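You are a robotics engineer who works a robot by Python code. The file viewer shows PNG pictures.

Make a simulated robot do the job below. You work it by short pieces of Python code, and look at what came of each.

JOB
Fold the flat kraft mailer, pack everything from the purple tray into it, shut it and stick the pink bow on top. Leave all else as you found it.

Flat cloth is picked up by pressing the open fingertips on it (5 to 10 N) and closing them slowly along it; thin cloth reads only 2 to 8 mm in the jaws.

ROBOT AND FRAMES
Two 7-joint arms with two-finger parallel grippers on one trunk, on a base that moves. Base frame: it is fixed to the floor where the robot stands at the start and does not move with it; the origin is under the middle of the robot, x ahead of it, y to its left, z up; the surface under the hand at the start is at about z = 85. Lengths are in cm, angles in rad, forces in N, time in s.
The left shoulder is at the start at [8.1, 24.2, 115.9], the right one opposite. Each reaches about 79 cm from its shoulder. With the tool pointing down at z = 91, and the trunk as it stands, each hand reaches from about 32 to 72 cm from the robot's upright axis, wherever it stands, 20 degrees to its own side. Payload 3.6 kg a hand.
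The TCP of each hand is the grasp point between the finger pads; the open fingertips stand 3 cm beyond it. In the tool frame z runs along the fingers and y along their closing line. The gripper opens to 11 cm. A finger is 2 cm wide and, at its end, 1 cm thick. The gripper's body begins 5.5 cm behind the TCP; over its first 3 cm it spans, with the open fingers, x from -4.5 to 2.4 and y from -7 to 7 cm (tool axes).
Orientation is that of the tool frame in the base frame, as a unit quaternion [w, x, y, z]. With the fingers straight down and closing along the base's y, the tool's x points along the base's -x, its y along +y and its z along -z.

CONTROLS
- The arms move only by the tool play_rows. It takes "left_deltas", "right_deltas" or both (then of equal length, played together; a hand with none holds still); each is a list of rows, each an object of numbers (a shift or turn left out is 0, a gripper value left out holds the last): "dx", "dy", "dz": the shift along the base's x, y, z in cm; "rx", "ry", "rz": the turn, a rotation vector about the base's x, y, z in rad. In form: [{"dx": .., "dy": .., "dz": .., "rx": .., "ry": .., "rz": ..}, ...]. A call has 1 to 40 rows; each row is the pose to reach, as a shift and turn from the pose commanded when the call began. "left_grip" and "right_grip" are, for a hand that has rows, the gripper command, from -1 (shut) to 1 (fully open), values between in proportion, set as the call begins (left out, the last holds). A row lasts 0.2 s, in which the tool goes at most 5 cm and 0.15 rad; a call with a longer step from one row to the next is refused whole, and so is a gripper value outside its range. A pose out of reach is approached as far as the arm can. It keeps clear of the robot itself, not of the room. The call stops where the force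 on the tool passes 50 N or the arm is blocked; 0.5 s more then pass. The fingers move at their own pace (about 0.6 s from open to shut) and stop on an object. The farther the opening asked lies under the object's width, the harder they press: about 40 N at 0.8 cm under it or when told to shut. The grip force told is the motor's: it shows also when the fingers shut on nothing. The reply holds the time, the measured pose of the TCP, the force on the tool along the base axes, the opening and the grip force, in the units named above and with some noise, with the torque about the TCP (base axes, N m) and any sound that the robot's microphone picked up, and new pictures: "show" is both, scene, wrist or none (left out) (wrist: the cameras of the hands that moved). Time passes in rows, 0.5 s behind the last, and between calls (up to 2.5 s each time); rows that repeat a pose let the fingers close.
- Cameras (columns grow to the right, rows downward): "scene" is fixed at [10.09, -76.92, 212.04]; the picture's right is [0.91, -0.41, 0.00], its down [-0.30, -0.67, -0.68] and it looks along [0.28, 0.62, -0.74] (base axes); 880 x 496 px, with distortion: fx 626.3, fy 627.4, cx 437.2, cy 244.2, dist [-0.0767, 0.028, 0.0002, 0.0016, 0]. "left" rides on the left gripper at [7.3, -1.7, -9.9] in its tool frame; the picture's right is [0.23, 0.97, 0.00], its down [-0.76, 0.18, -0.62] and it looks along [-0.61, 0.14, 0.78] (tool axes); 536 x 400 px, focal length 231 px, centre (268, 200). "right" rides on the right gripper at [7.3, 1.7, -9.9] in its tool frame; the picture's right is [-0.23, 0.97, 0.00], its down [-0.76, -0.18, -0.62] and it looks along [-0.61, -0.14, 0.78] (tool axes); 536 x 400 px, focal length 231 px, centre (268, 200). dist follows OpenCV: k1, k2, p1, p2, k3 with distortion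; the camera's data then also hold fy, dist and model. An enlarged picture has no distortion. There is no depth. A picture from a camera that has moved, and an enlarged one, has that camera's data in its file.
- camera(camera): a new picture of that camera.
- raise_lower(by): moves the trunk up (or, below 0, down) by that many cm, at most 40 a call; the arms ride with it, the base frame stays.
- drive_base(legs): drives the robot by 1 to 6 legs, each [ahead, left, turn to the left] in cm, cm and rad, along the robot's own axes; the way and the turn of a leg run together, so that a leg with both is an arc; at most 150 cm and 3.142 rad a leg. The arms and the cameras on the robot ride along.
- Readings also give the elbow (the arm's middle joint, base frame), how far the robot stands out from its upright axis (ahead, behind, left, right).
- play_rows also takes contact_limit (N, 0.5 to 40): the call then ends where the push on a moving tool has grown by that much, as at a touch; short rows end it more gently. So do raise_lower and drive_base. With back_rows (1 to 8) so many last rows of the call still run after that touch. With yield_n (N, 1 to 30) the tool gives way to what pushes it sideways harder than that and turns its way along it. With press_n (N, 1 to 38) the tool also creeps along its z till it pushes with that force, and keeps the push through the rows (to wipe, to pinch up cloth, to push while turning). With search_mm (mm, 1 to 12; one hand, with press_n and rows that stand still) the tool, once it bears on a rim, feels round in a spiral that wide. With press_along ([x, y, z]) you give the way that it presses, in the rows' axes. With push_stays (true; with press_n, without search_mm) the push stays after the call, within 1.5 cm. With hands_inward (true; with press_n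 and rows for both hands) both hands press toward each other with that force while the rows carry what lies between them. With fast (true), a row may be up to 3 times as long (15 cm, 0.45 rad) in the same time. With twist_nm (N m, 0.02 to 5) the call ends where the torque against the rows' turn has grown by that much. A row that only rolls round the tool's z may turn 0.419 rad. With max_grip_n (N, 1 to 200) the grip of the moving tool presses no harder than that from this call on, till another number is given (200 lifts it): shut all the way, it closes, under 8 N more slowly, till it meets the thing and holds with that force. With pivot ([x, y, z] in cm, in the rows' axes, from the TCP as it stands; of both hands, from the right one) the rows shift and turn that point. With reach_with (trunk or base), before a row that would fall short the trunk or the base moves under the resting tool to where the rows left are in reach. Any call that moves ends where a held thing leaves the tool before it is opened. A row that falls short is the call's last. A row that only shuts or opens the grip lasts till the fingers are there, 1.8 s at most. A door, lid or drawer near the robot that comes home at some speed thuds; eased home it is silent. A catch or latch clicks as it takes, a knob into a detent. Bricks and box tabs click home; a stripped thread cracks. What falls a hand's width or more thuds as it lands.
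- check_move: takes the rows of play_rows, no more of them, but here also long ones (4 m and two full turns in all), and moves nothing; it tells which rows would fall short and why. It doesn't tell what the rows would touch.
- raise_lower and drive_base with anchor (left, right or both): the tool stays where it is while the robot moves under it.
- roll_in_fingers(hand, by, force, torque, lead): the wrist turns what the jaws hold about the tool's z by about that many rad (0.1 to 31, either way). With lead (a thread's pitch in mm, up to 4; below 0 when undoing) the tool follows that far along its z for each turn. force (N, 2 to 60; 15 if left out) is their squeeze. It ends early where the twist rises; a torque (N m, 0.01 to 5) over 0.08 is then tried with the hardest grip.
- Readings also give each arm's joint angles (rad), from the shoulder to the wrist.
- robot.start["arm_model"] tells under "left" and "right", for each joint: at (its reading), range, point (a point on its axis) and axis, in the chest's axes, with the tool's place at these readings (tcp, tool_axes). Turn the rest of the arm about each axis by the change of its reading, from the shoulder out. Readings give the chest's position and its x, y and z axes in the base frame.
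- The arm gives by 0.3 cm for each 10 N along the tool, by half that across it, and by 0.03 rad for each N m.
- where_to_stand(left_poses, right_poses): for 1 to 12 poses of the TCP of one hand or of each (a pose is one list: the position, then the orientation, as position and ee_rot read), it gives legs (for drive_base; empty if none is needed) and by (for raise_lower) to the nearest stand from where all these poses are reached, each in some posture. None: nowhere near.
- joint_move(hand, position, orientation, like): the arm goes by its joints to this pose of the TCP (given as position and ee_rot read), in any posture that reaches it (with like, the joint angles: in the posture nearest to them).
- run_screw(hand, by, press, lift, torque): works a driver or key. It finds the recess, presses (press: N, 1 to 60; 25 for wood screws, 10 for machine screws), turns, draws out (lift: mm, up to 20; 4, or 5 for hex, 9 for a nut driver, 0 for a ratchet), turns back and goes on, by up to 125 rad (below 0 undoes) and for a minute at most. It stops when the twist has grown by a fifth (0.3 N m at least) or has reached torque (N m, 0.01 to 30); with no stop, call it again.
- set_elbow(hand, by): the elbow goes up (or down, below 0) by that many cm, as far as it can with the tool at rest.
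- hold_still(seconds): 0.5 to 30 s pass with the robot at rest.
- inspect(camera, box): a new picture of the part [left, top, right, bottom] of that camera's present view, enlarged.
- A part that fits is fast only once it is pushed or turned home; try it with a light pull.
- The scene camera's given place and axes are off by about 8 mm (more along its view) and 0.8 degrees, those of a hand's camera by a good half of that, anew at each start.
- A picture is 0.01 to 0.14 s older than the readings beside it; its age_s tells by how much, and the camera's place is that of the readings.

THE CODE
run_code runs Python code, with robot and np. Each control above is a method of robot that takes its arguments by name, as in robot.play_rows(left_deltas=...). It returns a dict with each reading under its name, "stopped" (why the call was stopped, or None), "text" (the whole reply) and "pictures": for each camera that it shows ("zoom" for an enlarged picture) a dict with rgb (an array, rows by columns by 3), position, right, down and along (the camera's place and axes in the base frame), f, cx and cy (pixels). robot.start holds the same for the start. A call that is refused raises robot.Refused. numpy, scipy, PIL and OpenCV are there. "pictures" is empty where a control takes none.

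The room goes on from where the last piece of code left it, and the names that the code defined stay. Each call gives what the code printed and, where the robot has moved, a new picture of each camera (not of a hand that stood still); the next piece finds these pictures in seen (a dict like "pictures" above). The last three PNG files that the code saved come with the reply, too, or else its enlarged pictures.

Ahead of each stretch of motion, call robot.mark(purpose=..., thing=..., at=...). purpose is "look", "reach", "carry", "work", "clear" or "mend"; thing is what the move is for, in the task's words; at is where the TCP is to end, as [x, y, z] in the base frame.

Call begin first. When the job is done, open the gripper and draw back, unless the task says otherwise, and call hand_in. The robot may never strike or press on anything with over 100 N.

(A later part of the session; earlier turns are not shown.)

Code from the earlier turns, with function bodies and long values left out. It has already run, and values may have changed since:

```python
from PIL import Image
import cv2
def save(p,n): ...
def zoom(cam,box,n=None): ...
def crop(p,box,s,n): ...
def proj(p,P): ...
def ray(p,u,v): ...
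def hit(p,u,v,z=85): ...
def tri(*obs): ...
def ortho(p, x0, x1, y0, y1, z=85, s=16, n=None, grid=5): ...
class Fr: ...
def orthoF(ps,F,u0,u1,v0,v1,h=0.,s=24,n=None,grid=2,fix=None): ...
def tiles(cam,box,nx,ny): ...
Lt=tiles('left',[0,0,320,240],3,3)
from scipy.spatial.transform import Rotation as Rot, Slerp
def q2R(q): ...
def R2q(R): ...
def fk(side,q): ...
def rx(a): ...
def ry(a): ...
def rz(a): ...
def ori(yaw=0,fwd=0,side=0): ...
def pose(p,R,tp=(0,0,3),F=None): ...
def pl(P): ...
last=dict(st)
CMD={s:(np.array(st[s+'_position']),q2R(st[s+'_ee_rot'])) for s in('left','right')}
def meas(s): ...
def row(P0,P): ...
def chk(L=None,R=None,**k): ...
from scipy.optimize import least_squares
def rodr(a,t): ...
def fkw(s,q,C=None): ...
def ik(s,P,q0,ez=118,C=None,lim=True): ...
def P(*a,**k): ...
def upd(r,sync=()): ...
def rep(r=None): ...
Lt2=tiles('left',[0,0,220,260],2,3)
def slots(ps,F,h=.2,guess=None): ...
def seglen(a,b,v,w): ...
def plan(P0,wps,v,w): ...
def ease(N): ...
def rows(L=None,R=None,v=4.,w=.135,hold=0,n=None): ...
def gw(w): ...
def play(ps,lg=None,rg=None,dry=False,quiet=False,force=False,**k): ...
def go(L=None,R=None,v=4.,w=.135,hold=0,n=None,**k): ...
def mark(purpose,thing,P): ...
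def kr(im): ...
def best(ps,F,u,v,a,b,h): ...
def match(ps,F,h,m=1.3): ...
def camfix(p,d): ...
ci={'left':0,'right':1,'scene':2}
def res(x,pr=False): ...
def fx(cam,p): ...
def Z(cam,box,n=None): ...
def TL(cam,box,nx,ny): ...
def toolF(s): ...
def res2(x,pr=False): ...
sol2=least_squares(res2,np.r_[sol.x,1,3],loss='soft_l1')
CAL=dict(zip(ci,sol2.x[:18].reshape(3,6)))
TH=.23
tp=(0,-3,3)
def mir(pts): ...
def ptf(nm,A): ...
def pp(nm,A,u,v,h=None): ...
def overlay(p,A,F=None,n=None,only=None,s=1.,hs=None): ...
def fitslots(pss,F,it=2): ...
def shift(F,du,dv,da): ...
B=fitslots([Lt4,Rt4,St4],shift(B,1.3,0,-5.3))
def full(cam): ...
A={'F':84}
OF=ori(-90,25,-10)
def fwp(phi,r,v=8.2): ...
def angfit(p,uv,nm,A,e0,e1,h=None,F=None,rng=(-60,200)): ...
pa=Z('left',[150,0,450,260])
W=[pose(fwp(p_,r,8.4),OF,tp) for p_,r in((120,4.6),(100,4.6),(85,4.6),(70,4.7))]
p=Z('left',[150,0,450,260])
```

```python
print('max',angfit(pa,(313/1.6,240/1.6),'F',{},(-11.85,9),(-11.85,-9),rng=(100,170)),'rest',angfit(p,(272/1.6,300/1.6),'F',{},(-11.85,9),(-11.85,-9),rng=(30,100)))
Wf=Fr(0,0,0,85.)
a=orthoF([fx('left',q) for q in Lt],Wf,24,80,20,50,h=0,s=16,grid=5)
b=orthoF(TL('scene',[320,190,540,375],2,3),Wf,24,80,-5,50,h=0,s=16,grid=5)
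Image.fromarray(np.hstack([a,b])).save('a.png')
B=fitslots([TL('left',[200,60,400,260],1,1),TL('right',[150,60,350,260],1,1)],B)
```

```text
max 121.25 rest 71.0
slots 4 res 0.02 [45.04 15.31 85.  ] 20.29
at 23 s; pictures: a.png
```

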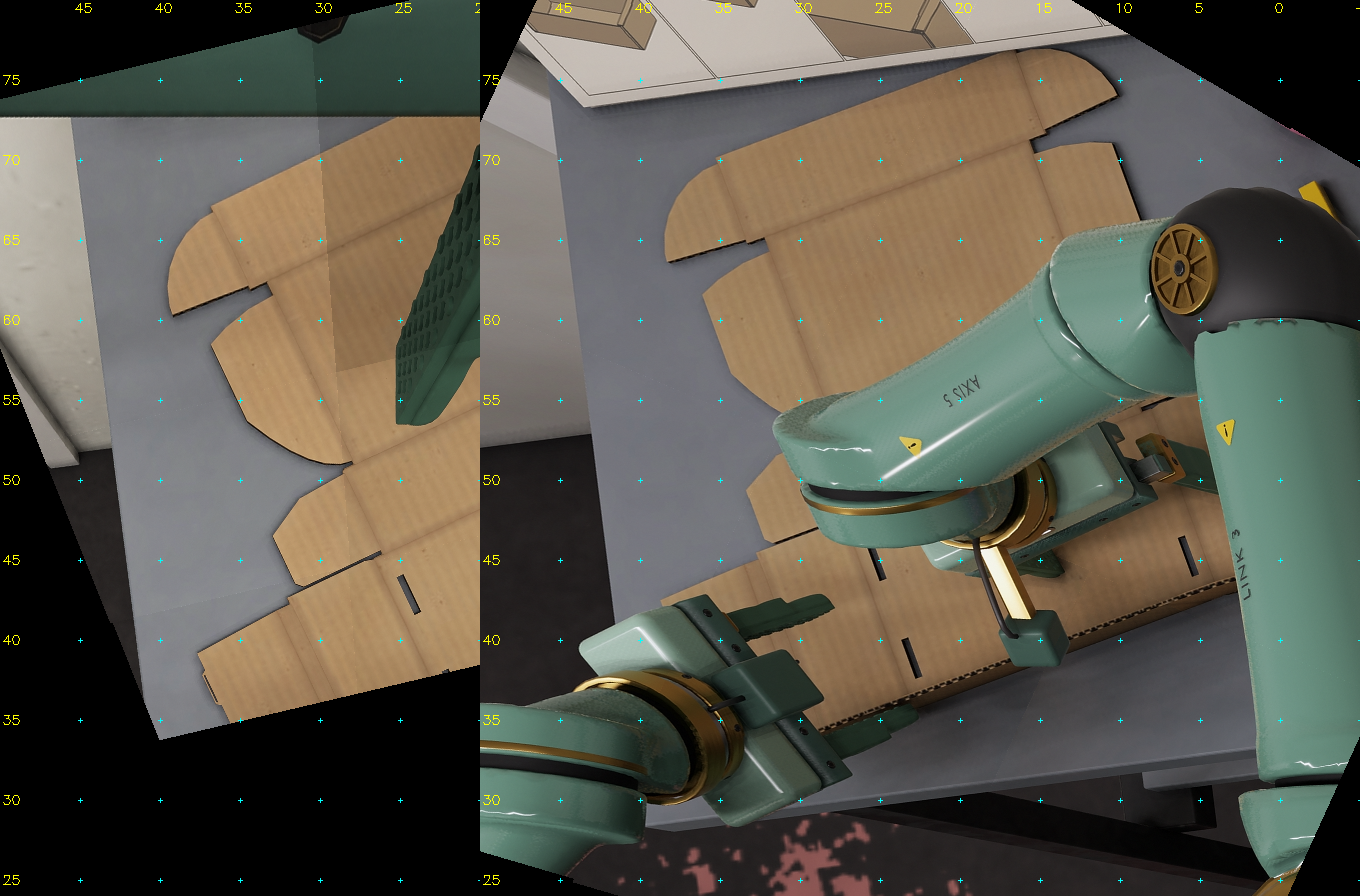

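```python
def asif(stand):
    x,y,a=last['robot x, y, heading']; Fn=Fr(x,y,a,0); Fs=Fr(*stand,0)
    return lambda P:(Fn.w(Fs.l(P[0])),Fn.R@Fs.R.T@P[1])
Bn=Fr(41.0,26.6,B.a,85.); stand=(-1.8,11.0,np.radians(19)); tf=asif(stand)
OK_=ori(-90,0,-58)
def bwp(phi,r=3.7,v=8.8):
    a=np.radians(phi); o=.115+.9*abs(np.sin(a))+.85*abs(np.cos(a))
    return (6.19+r*np.cos(a)+o*np.sin(a),v,.115+r*np.sin(a)-o*np.cos(a))
pts=[(9.3,19,6),(9.3,16.7,-.4),(9.3,14.5,-1.85),(9.3,14.4,1.1),(9.5,8.8,1.3)]+[bwp(a) for a in(45,70,90,120,150,165)]
print(np.round(pts,1))
up=pose((-6,11,8.5),ori(-90,22,-18))
Lw=[up]+[tf(pose(q,OK_,F=Bn)) for q in pts]
ce=(1,0,3)
Pe=B.l(meas('right')[0]+meas('right')[1]@np.array(ce)); print(Pe)
RP2=pose(Pe,ori(0,27,0),ce,F=Bn)
print(chk(Lw,[tf(RP2)]*len(Lw)))
print(chk(Lw[:2]+[Lw[1]],[CMD['right']]*2+[RP2]))
print(B.l(Lw[1][0]))
```

```text
[[ 9.3 19.   6. ]
 [ 9.3 16.7 -0.4]
 [ 9.3 14.5 -1.8]
 [ 9.3 14.4  1.1]
 [ 9.5  8.8  1.3]
 [ 9.8  8.8  1.8]
 [ 8.6  8.8  3.2]
 [ 7.2  8.8  3.8]
 [ 5.5  8.8  4. ]
 [ 3.6  8.8  3.1]
 [ 2.9  8.8  2.2]]
[-1.20489372 -7.0614013   0.22739204]
every row is in reach
every row is in reach
[ 2.5358003  23.80596261  7.58975779]
at 23 s; pictures: scene
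```

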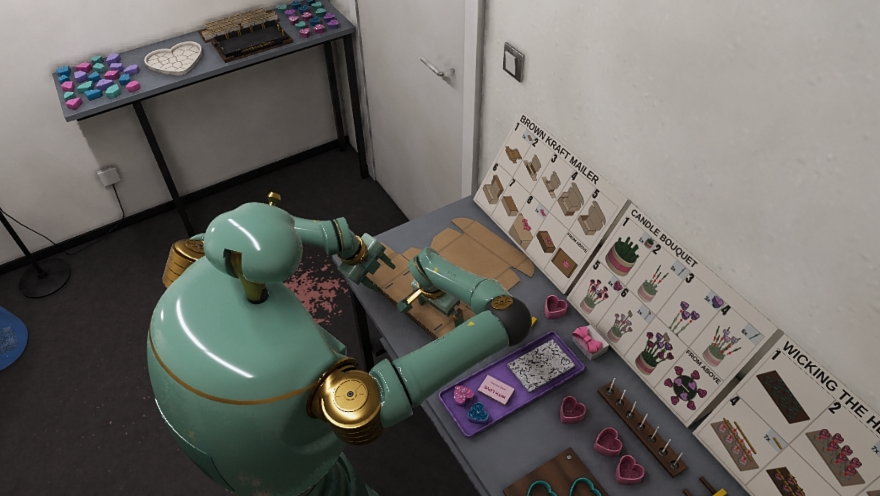

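```python
up=pose((-7.3,9.8,7.0),ori(-90,25,-12),tp)
mark('reach','back wall of the mailer',Lw[1]); go([up,Lw[1]],v=3.5,quiet=True)
CMD['right']=meas('right')
Pe=B.l(CMD['right'][0]+CMD['right'][1]@np.array(ce))
RP2=pose(Pe,ori(0,25,0),ce,F=Bn)
mark('carry','flat kraft mailer',RP2)
go(R=[RP2],v=1.3,hold=1,press_n=10,press_along=[0,0,-1],push_stays=True);
```

```text
left tip [ 2.82 21.34  6.18] F [ 1.7 -0.2  0. ] T [-0.   -0.01  0.01] w 6.01 gf 0.1 q [ 0.89  0.73 -0.56  1.36  2.4  -1.72 -0.75] el [  4.  45. 100.]
right tip [-0.4   4.89  0.74] F [-0.4 -2.9 10.1] T [-0.11 -0.06 -0.01] w 10.99 gf 0.1 q [ 1.83  0.   -1.99  1.65 -2.38  1.47 -1.69] el [ 44.  -8. 117.]
  | right joints allow a turn about the tool's z of: [5.061, -1.571]
at 28 s; pictures: scene, right, left
```

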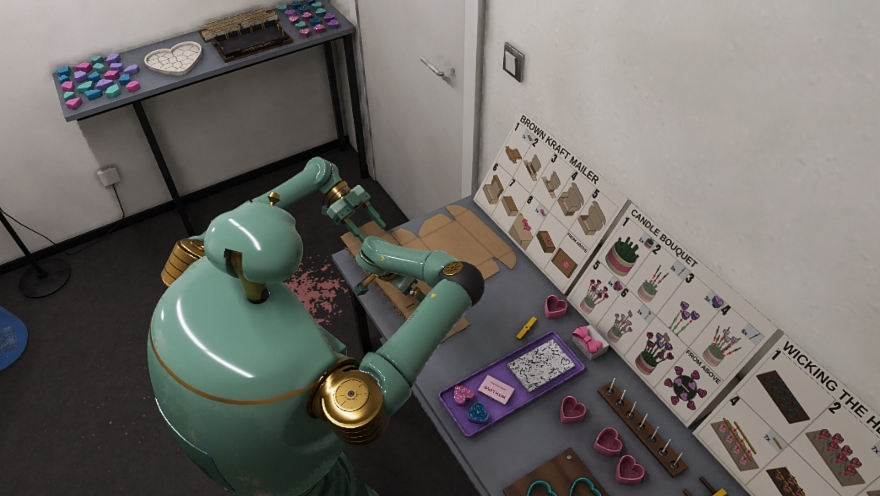

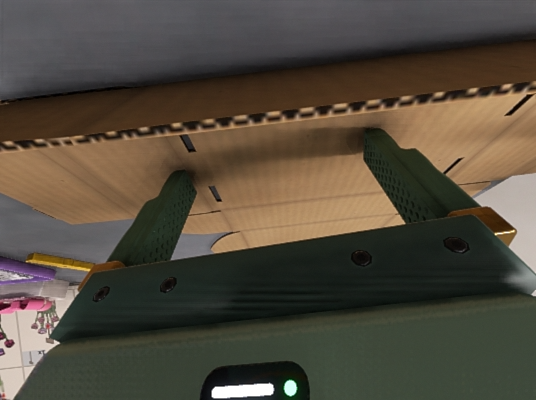

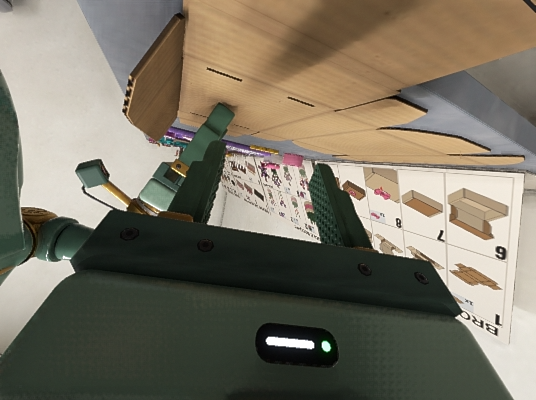

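```python
zoom('left',[400,160,536,300],'a.png'); zoom('left',[330,160,440,260],'b.png')
mark('reach','back wall of the mailer',pose(pts[0],OK_,F=Bn))
r=upd(robot.drive_base(legs=[[4.67,15.65,-0.114]],anchor='right'),('left','right')); 
B=Bn; rep(r); print(last['robot x, y, heading'],last['chest position'])
```

```text
left tip [ 9.21 19.11  6.  ] F [-0.6 -0.5  0. ] T [0.02 0.02 0.03] w 6.01 gf 0.2 q [ 0.89  0.73 -0.56  1.36  2.4  -1.72 -0.75] el [ 8. 61. 99.]
right tip [-0.51 -7.22  0.69] F [ 0.  -0.2  9.9] T [-0.12 -0.04  0.11] w 11.0 gf 0.1 q [ 1.91  0.32 -2.11  2.1  -2.53  1.41 -1.61] el [ 44.  -7. 120.]
[-2.44, 10.53, 0.331] [3.57, 12.62, 116.14]
at 32 s; pictures: scene, left, a.png, b.png
```

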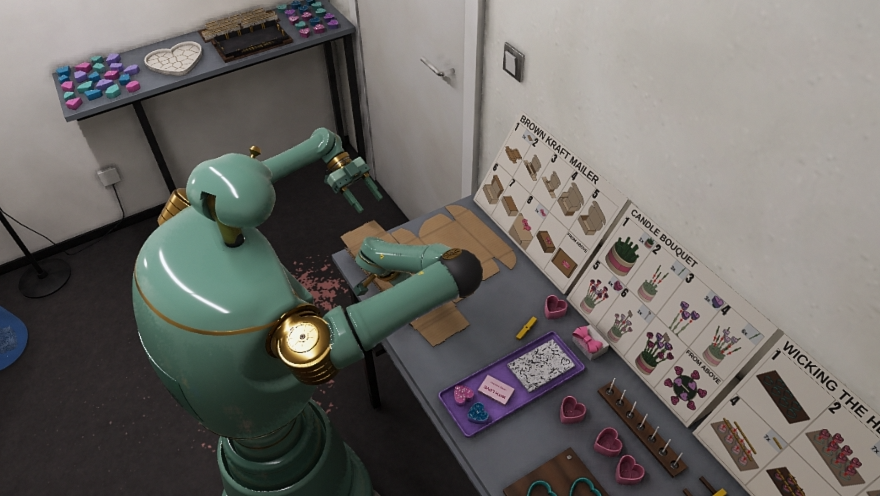

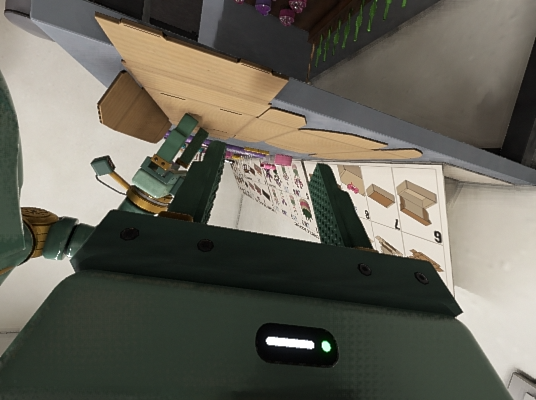

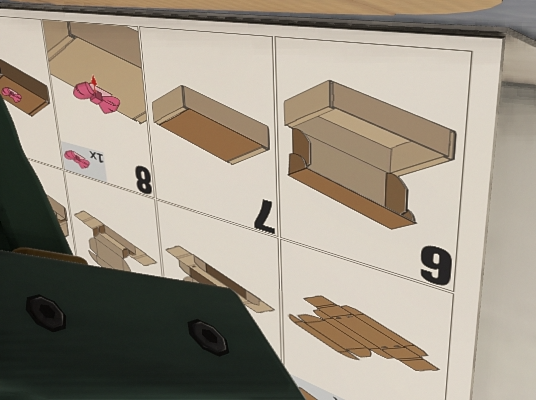

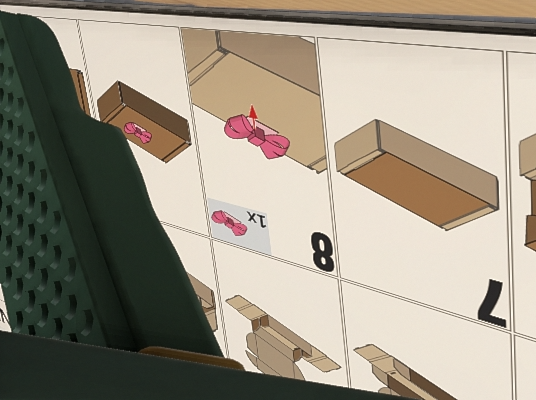

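```python
Rt5=TL('right',[150,60,536,260],2,1); St5=TL('scene',[330,200,530,350],2,2)
B=fitslots([Rt5+[full('right')]],B)
A={'F':71}
overlay(Z('left',[80,0,440,200]),A,n='a.png',s=2)
orthoF(St5,B,-12,34,-26,26,h=0.23,s=20,n='b.png'); overlay(Z('scene',[330,200,530,350]),A,n='c.png',s=1.3);
```

```text
code20:41: RuntimeWarning: Mean of empty slice.
  a=np.array(a);b=np.array(b); ac,bc=a.mean(0),b.mean(0)
numpy/_core/_methods.py:144: RuntimeWarning: invalid value encountered in scalar divide
  ret = ret.dtype.type(ret / rcount)
Traceback (most recent call last):
  File "code28", line 2, in <module>
    B=fitslots([Rt5+[full('right')]],B)
  File "code20", line 42, in fitslots
    th=np.arctan2(np.sum((a-ac)[:,0]*(b-bc)[:,1]-(a-ac)[:,1]*(b-bc)[:,0]),np.sum((a-ac)*(b-bc)))
                         ~~~~~~^^^^^
IndexError: too many indices for array: array is 1-dimensional, but 2 were indexed
at 32 s; pictures: 176_zoom.png, 177_zoom.png, 178_zoom.png
```

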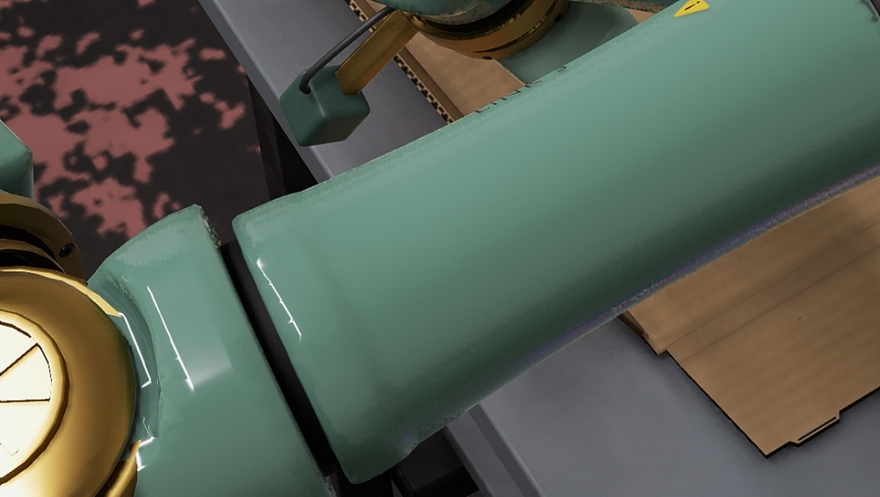

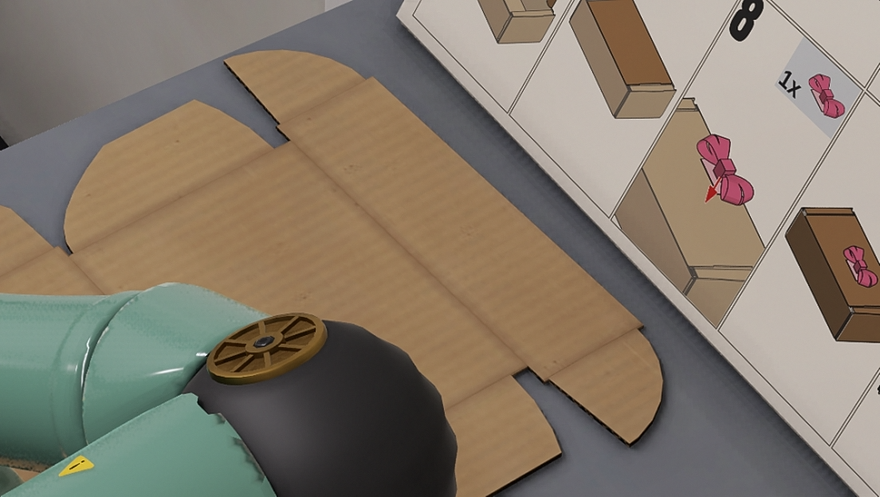

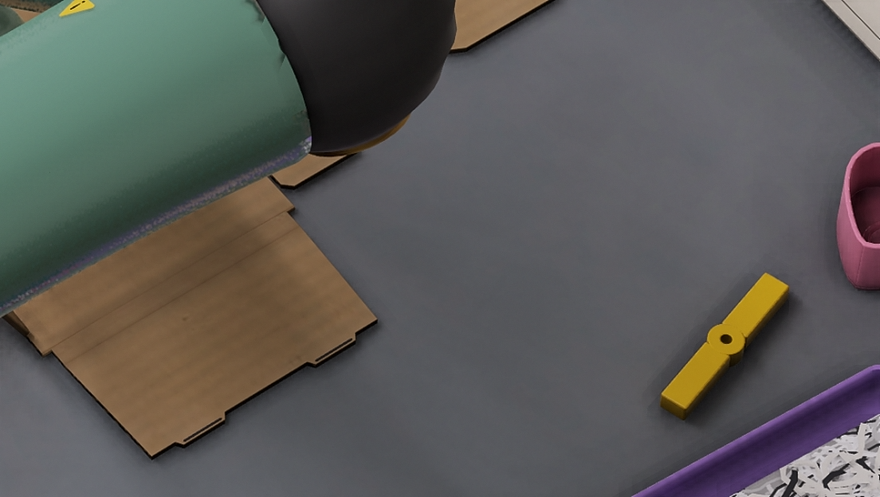

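```python
def fit(obs,F,A,free=(),pose_free=True,tilt=False):
    def mk(x):
        F2=shift(F,*x[:3]) if pose_free else F; A2=dict(A)
        for i,k in enumerate(free): A2[k]=x[3+i]
        return F2,A2
    def f(x):
        F2,A2=mk(x); o=[]
        for ob in obs:
            p,uv,nm,pt=ob[:4]
            if len(ob)==4:
                X=F2.w(pp(nm,A2,*pt)); o+=list((proj(p,X)-np.array(uv))/p['f']*((X-p['position'])@p['along']))
            else:
                a0=F2.w(pp(nm,A2,*pt)); a1=F2.w(pp(nm,A2,*ob[4])); n=np.cross(ray(p,*uv),a1-a0); o.append((a0-p['position'])@n/np.linalg.norm(n))
        return np.r_[o,1e-3*x[:3],1e-4*(x[3:]-x0[3:])]
    x0=np.r_[0,0,0,[A.get(k,0) for k in free]].astype(float)
    r=least_squares(f,x0); F2,A2=mk(r.x)
    print('res',np.round(r.fun[:-len(x0)],2),'shift',r.x[:3].round(2),'pose',F2.o.round(2),np.degrees(F2.a).round(2),{k:round(float(A2[k]),1) for k in free}); return F2,A2
obs=[(St5[2],(224,62),'CL',(25.27,15,TH)),(St5[2],(195,99),'WL',(22.6,13.65,TH)),(St5[2],(642,326),'T',(30.35,-9.92,TH)),(St5[2],(630,443),'CR',(25.27,-15,TH)),(St5[3],(377,319),'IR',(5.6,-22.72,TH)),(St5[3],(151,456),'IR',(-5.6,-22.72,TH))]
A={'F':71}
B,A=fit(obs,Bn,A)
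overlay(Z('left',[80,0,440,200]),A,n='a.png',s=2)
orthoF(St5,B,-12,34,-26,26,h=0.23,s=20,n='b.png'); overlay(full('right'),A,n='c.png',s=2); rep()
```

```text
res [-0.01 -0.14 -0.01 -0.04  0.06 -0.09 -0.03  0.08  0.01  0.07 -0.01  0.09] shift [ 0.72 -2.76 -8.74] pose [42.63 24.26 85.  ] 11.55 {}
left tip [ 5.08 22.91  6.  ] F [-0.5 -0.6  0. ] T [0.01 0.02 0.03] w 6.01 gf 0.2 q [ 0.89  0.73 -0.56  1.36  2.4  -1.72 -0.75] el [ 8. 61. 99.]
right tip [-0.53 -4.59  0.69] F [ 0.1 -0.2  9.9] T [-0.11 -0.06  0.11] w 11.0 gf 0.1 q [ 1.91  0.32 -2.11  2.1  -2.53  1.41 -1.61] el [ 44.  -7. 120.]
at 32 s; pictures: a.png, b.png, c.png
```

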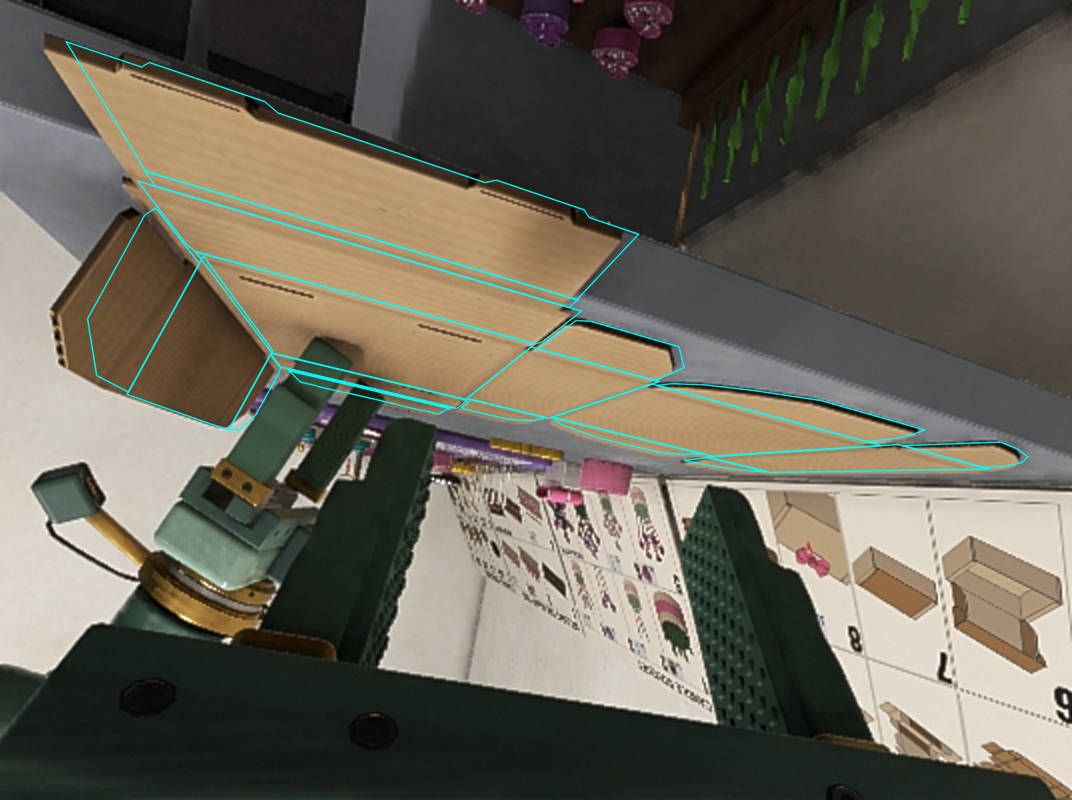

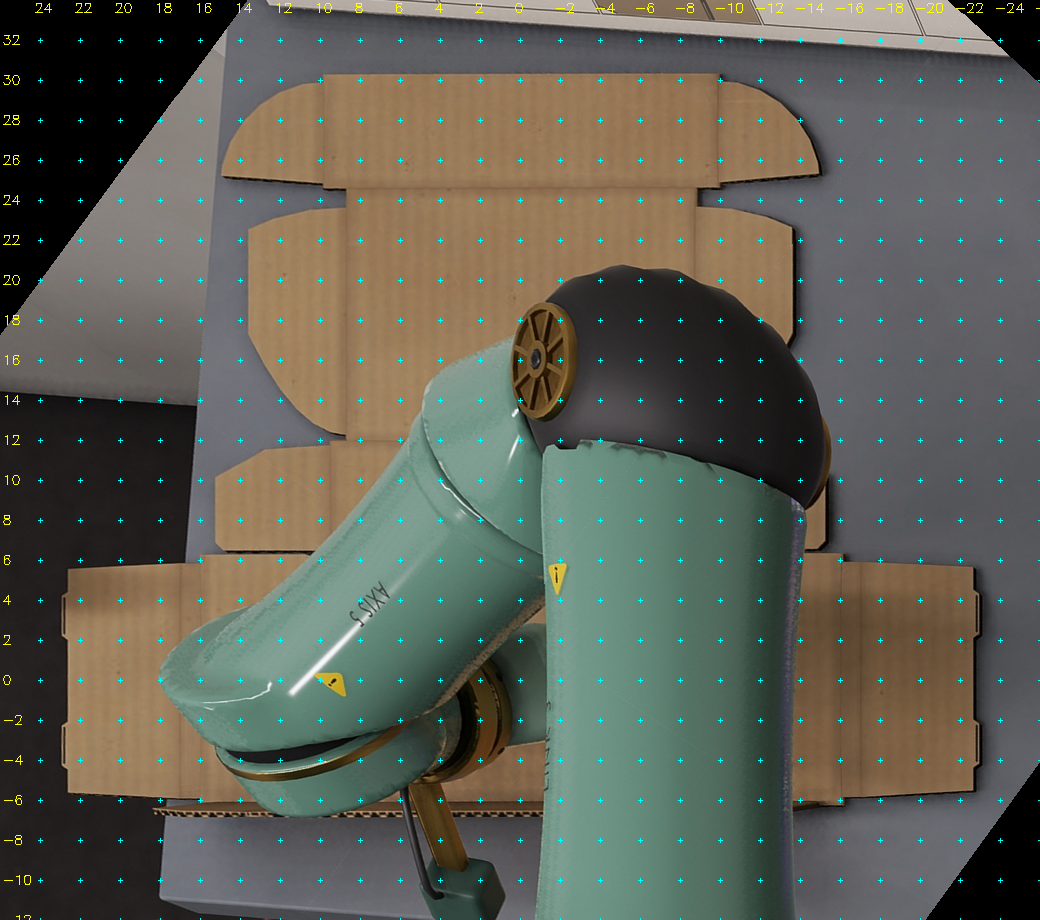

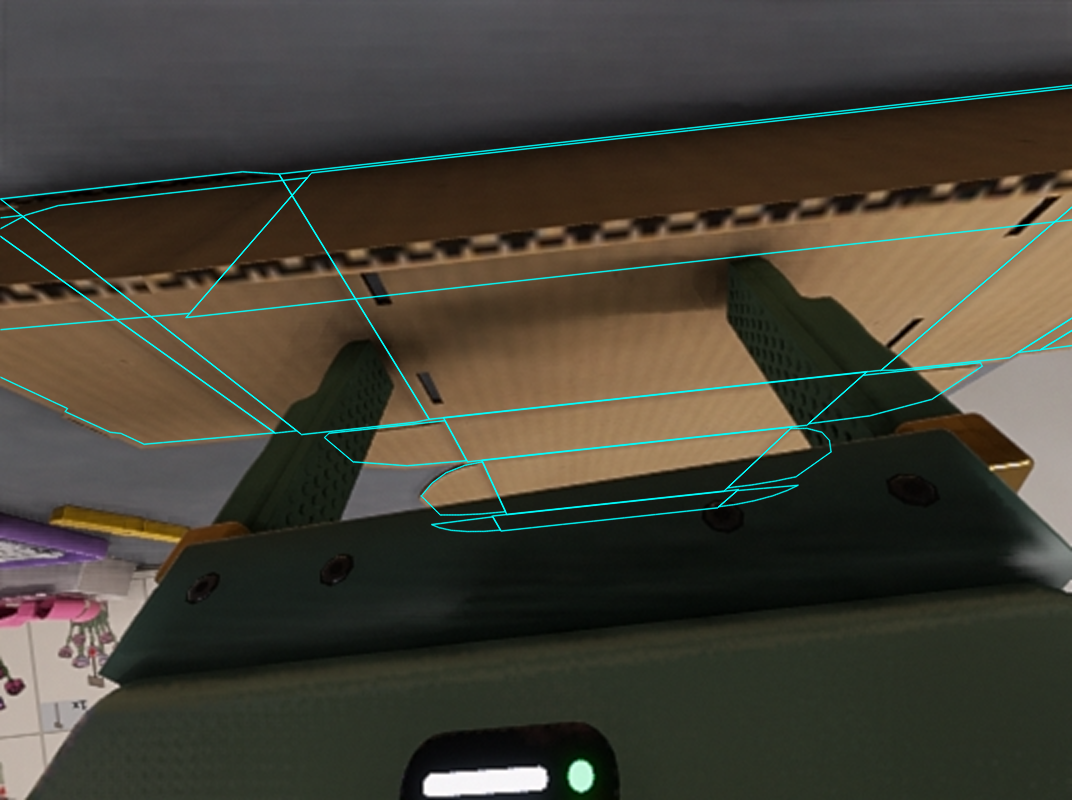

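```python
pl_=Z('left',[80,0,440,200]); pr_=full('right')
obs2=[(pl_,(45/2,37/2),'IL',(-5.6,22.72,TH)),(pl_,(620/2,238/2),'IL',(5.6,22.72,TH)),(pl_,(277/2,287/2),'base',(-3.255,9.2,TH)),(pl_,(450/2,333/2),'base',(3.255,9.2,TH)),(pr_,(429/2,387/2),'base',(3.255,-9.2,TH)),(pr_,(1030/2,216/2),'base',(-3.255,9.2,TH)),
(pr_,(700/2,218/2),'F',(-11.85,-9,TH/2),(-11.85,9,TH/2)),(pr_,(300/2,260/2),'F',(-11.85,-9,TH/2),(-11.85,9,TH/2))]
B,A=fit(obs2+obs,B,A,['F'])
B2,A2=fit(obs2,B,A,['F'])
overlay(pl_,A2,F=B2,n='a.png',s=2); print(last['time_s'])
```

```text
res [ 0.26  0.18  0.15 -0.08  0.32 -0.09  0.24 -0.12  0.02 -0.05  0.57 -0.72
 -0.02  0.02 -0.1  -0.04 -0.08  0.07  0.09 -0.07  0.05  0.11  0.22  0.16
  0.23  0.24] shift [-0.06 -0.25  0.39] pose [42.63 24.   85.  ] 11.94 {'F': 66.6}
res [ 0.13  0.3  -0.13 -0.11  0.37 -0.01  0.23 -0.08 -0.06  0.15  0.25 -0.67
 -0.06  0.06] shift [ 0.19 -0.24  1.11] pose [42.86 23.8  85.  ] 13.06 {'F': 64.4}
31.5
at 32 s; pictures: a.png
```

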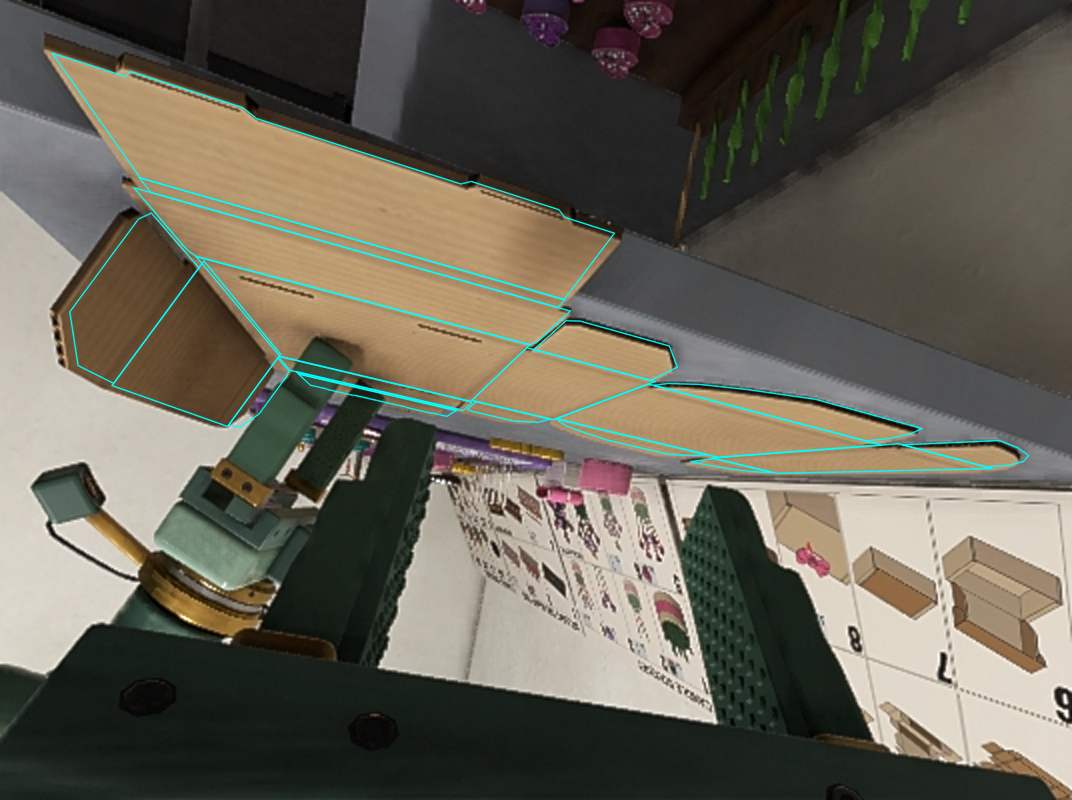

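```python
B1=Fr(42.63,24.26,np.radians(11.55),85.)
pa=Z('left',[85,0,215,130]); pb=Z('left',[190,40,340,150]); pc=Z('right',[150,100,290,220])
overlay(pa,{'F':64},F=B1,n='a.png',s=2);overlay(pb,{'F':64},F=B1,n='b.png',s=2);overlay(pc,{'F':64},F=B1,n='c.png',s=2);
```

```text
at 32 s; pictures: a.png, b.png, c.png
```

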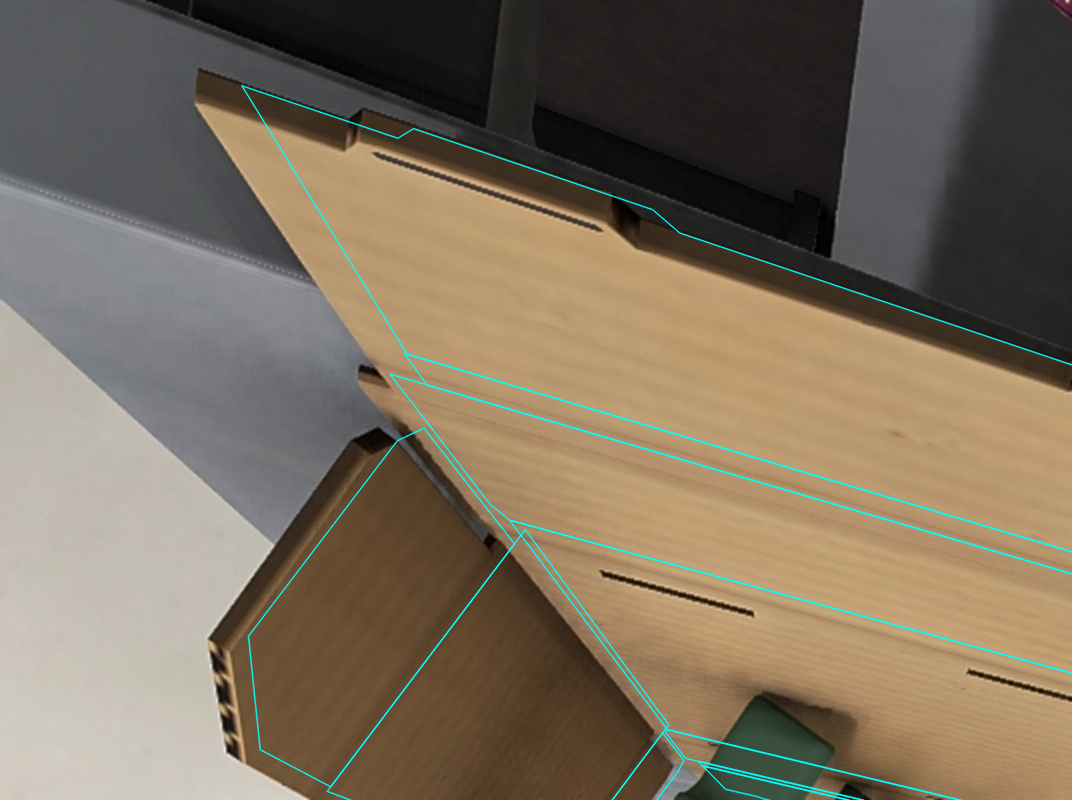

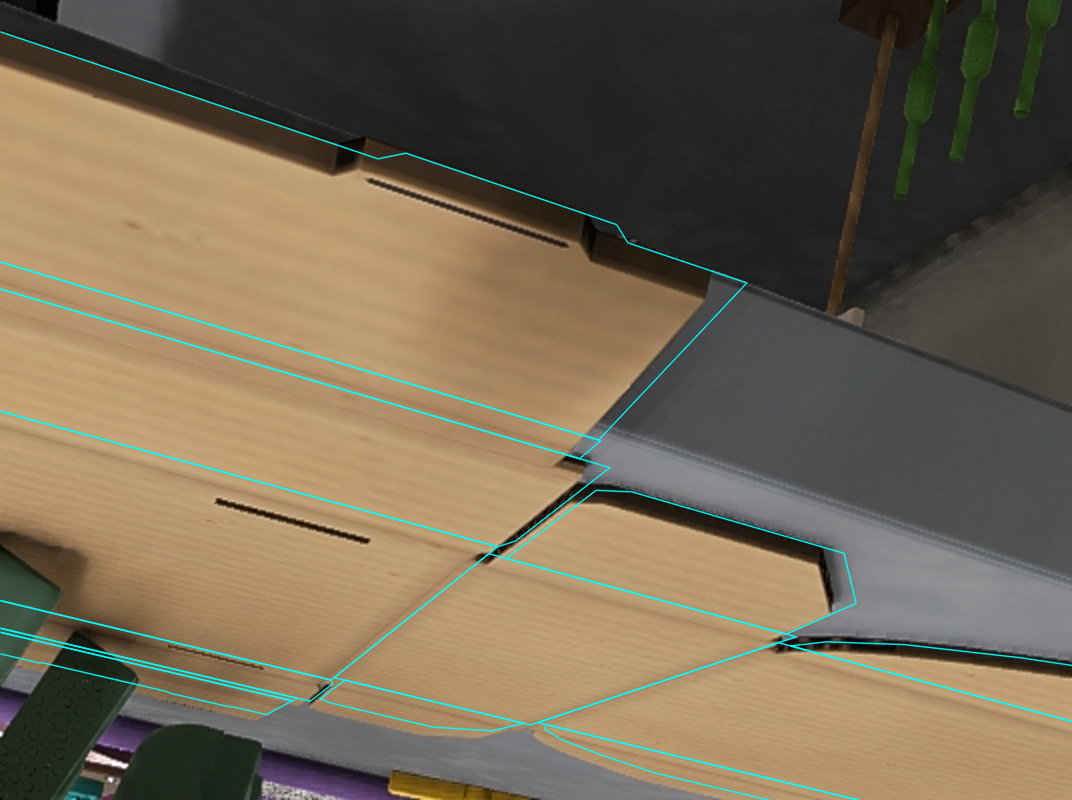

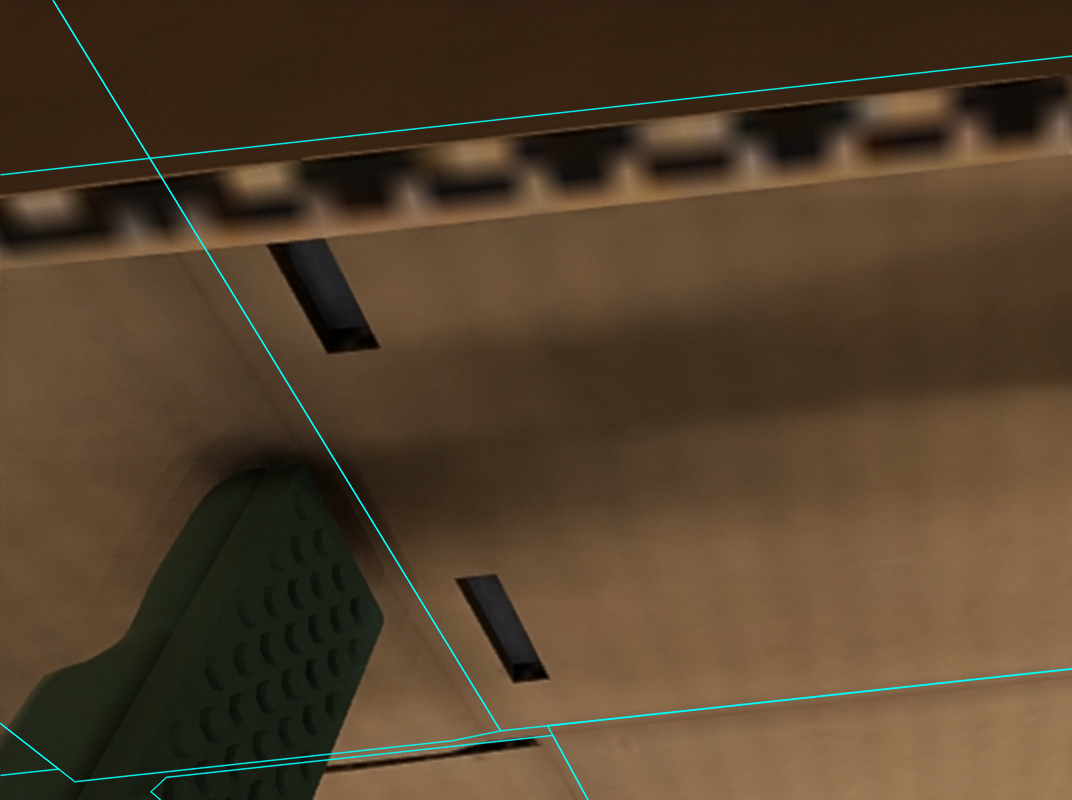

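```python
def unfix(cam,p):
    d=CAL[cam]; R=np.stack([p['right'],p['down'],p['along']],1)@Rot.from_rotvec(-d[3:]).as_matrix()
    q=dict(p); q['position']=p['position']-R@d[:3]; q['right'],q['down'],q['along']=R.T; return q
NO=[('left',pa,(196,104),(-5.6,22.72)),('left',pa,(601,573),(-4.54,9.2)),('left',pa,(753,614),(-1.97,9.2)),('left',pb,(705,297),(5.6,22.72)),('left',pb,(217,501),(1.97,9.2)),('left',pb,(368,541),(4.54,9.2)),('left',pb,(818,565),(10.2,15.3)),('left',pb,(168,647),(1.97,-9.2)),('left',pb,(263,668),(4.54,-9.2)),
('right',pc,(455,578),(1.97,-9.43)),('right',pc,(497,574),(1.97,-8.97)),('right',pc,(549,679),(4.54,-8.97)),('right',pc,(513,683),(4.54,-9.43)),('right',pc,(328,353),(-1.97,-9.43)),('right',pc,(380,348),(-1.97,-8.97))]
NO=[(c,unfix(c,p),np.array(uv)/2,X) for c,p,uv,X in NO]
def res3(x,pr=False):
    o=res2(x[:-3],False); D=x[:18].reshape(3,6); F=shift(B1,*x[-3:]); e=[]
    for c,p,uv,X in NO:
        q=camfix(p,D[ci[c]]); Xw=F.w([X[0],X[1],x[18]-85]); e+=list((proj(q,Xw)-uv)/q['f']*((Xw-q['position'])@q['along'])/.04)
    if pr: print(np.round(np.array(e)*.04,2))
    return np.r_[o,e]
s3=least_squares(res3,np.r_[sol2.x,0,0,0],loss='soft_l1'); res3(s3.x,True); res2(s3.x[:-3],True)
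print(s3.x[:18].reshape(3,6).round(4),s3.x[18],s3.x[-5:])
print(np.linalg.norm(np.array([196,104])-[199,69])/2/pa['f']*((B1.w([-5.6,22.7,0])-pa['position'])@pa['along']), ray(pa,98,43))
```

```text
[ 0.01  0.    0.09  0.02  0.05  0.   -0.08 -0.02  0.01 -0.01  0.02  0.
 -0.04 -0.04  0.16 -0.02  0.14  0.03  0.01 -0.11 -0.01 -0.12  0.03 -0.12
  0.03 -0.12 -0.03 -0.14 -0.03 -0.14]
L0 [ 0.06 -0.02  0.04 -0.01  0.03 -0.07  0.02 -0.04  0.   -0.    0.02 -0.01
  0.05 -0.01  0.01 -0.    0.06  0.02  0.01  0.04 -0.01  0.02]
L1 [-0.04  0.02 -0.02  0.01 -0.08 -0.01 -0.06  0.07 -0.08  0.08]
L2 [ 0.   -0.01 -0.01 -0.04 -0.   -0.02  0.05  0.   -0.03  0.01 -0.01  0.03
 -0.01 -0.01  0.03  0.07 -0.02 -0.01]
R0 [ 0.    0.02 -0.01 -0.    0.01 -0.    0.03 -0.02  0.08 -0.05  0.01 -0.03
  0.02 -0.03 -0.02  0.01]
R1 [-0.01  0.02  0.01  0.02 -0.    0.01  0.    0.01  0.    0.01  0.01  0.04
  0.01  0.01 -0.01  0.01 -0.04 -0.01 -0.03  0.01  0.02  0.    0.01  0.01
  0.01  0.    0.01  0.02 -0.    0.    0.02  0.02 -0.04 -0.04 -0.01  0.04]
R2 [-0.   -0.03  0.02 -0.03 -0.02 -0.04 -0.02  0.01 -0.04  0.02 -0.   -0.11
 -0.04 -0.01 -0.02 -0.  ]
S [-0.    0.    0.    0.02 -0.04  0.02 -0.02  0.03 -0.01  0.02 -0.01  0.02
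  0.02  0.01 -0.01  0.01 -0.01 -0.   -0.   -0.04  0.   -0.03  0.01 -0.01
  0.02 -0.01]
S2 [-0.    0.    0.02 -0.01  0.02  0.01 -0.01  0.02 -0.01  0.02  0.02  0.01
 -0.01  0.01 -0.01 -0.   -0.   -0.04  0.   -0.    0.01 -0.01  0.02 -0.03
  0.02 -0.01]
[-0.12 -0.01  0.02  0.02 -0.15  0.04 -0.3   0.08  0.06  0.02 -0.29  0.07
  0.1   0.01]
[[-1.6110e-01  3.2350e-01 -1.1919e+00 -3.1000e-03  1.0000e-03 -3.7000e-03]
 [-2.7710e-01  4.0410e-01 -9.3900e-02  8.8000e-03 -4.5000e-03  5.0000e-04]
 [ 1.6690e-01 -1.9940e-01 -4.5290e-01  4.9000e-03 -1.3900e-02  5.3000e-03]] 85.42917416606781 [ 0.99212646  2.91833352 -0.18084993 -0.03347212  0.49895186]
0.3026901877565012 [-0.18369554 -0.91647047 -0.35544034]
at 32 s; pictures: none, as the robot has not moved
```

```python
def drawpts(p,X,im,s=1,col=(255,0,0)):
    for uv in proj(p,np.array(X))*s: 
        if np.abs(uv).max()<5000: cv2.circle(im,(int(uv[0]),int(uv[1])),2,col,-1)
    return im
pe=Z('left',[0,0,536,200]); im=np.ascontiguousarray(cv2.resize(pe['rgb'],None,fx=2.5,fy=2.5,interpolation=cv2.INTER_CUBIC))
drawpts(pe,[(x,43.1+.124*(x-52),85) for x in np.arange(27,80,1.)],im,2.5); drawpts(pe,[(32.3-.124*(y-5),y,85) for y in np.arange(-20,41,1.)],im,2.5)
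Image.fromarray(im).save('a.png')
print(pe['age_s'],pa['age_s']); print(last['chest axes'])
a=orthoF([fx('left',q) for q in Lt2],Wf,24,60,32,48,h=0,s=30,grid=1);b=orthoF(St5,Wf,24,60,32,48,h=0,s=30,grid=1); Image.fromarray(np.hstack([a,b])).save('b.png')
```

```text
0.025 0.025
[[0.9313, 0.3221, -0.17], [-0.3269, 0.9451, -0.0002], [0.1606, 0.0558, 0.9854]]
at 32 s; pictures: a.png, b.png
```

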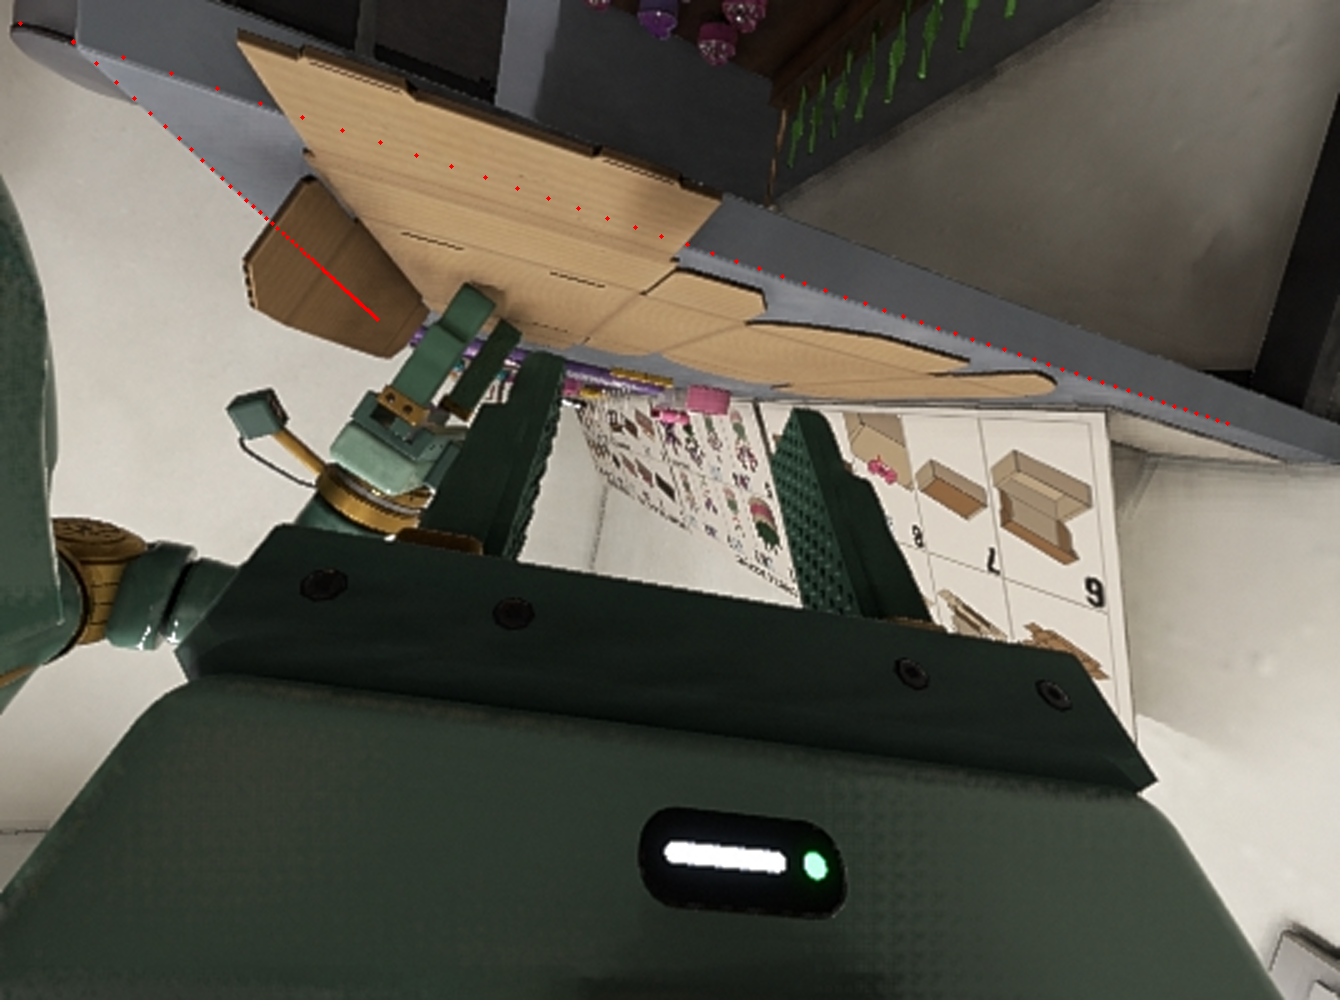

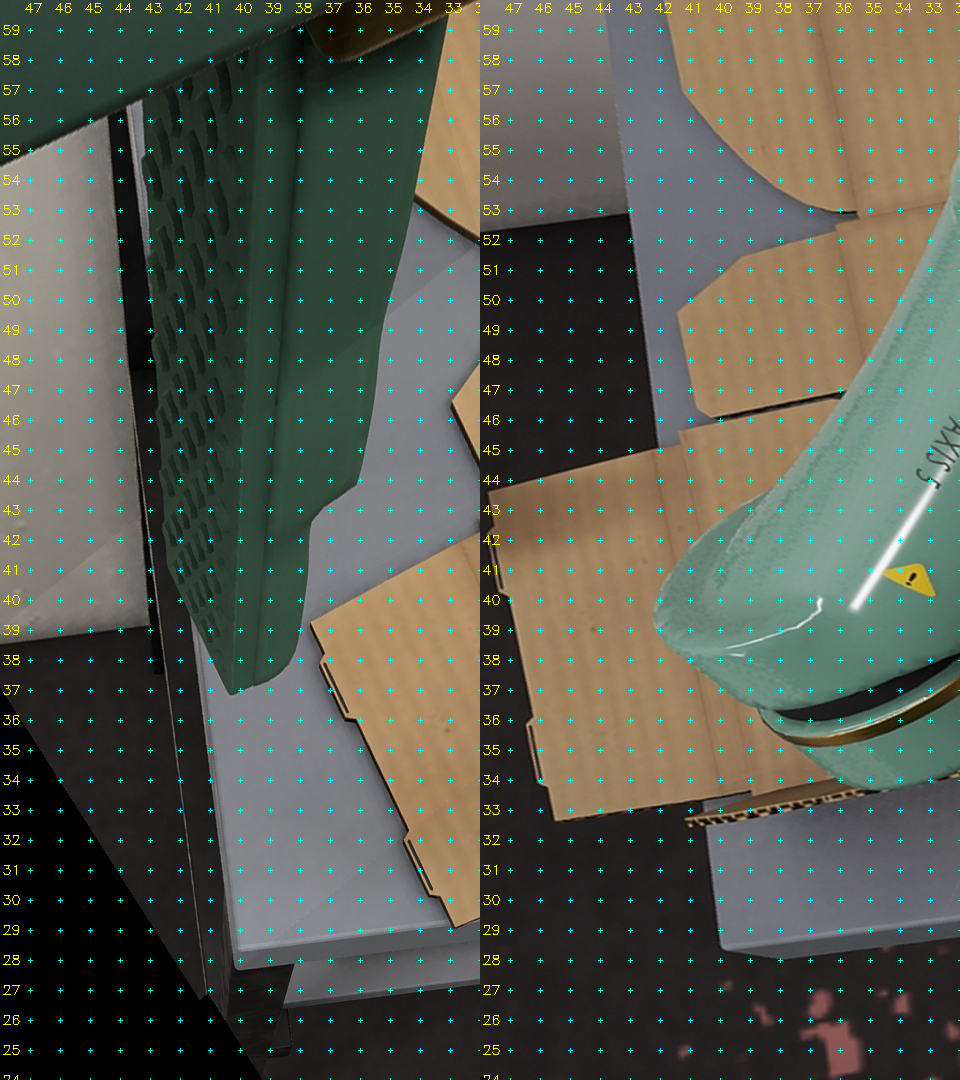

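```python
TH=.3; HH=.15
B=Fr(42.5,24.15,np.radians(11.9),85.)
P0=meas('right'); CMD['right']=P0
cen=P0[0]+P0[1]@np.array(ce); Rz_=rz(3)
RP3=(cen+B.R@np.array([-1.3,4.3,0])+Rz_@(P0[0]-cen),Rz_@P0[1])
mark('carry','flat kraft mailer',RP3)
play({'right':[P0]*2+rows(R=[RP3],v=1.0,hold=1)['right']},press_n=20,press_along=[0,0,-1],push_stays=True)
St5=TL('scene',[330,190,530,350],2,2)
orthoF(St5,B,-12,34,-24,28,h=0.3,s=20,n='b.png');
```

```text
left tip [ 5.43 22.81  6.08] F [-0.9  0.1  0.7] T [-0.05  0.02  0.  ] w 6.01 gf 0.0 q [ 0.89  0.73 -0.56  1.36  2.4  -1.72 -0.75] el [ 8. 61. 99.]
right tip [-1.69 -0.21  0.65] F [ 1.7 -9.4 20.4] T [-0.02 -0.07 -0.04] w 10.98 gf 0.1 q [ 1.9   0.19 -2.07  2.03 -2.52  1.43 -1.61] el [ 44.  -3. 119.]
  | right joints allow a turn about the tool's z of: [4.887, -2.094]
at 34 s; pictures: scene, right, b.png
```

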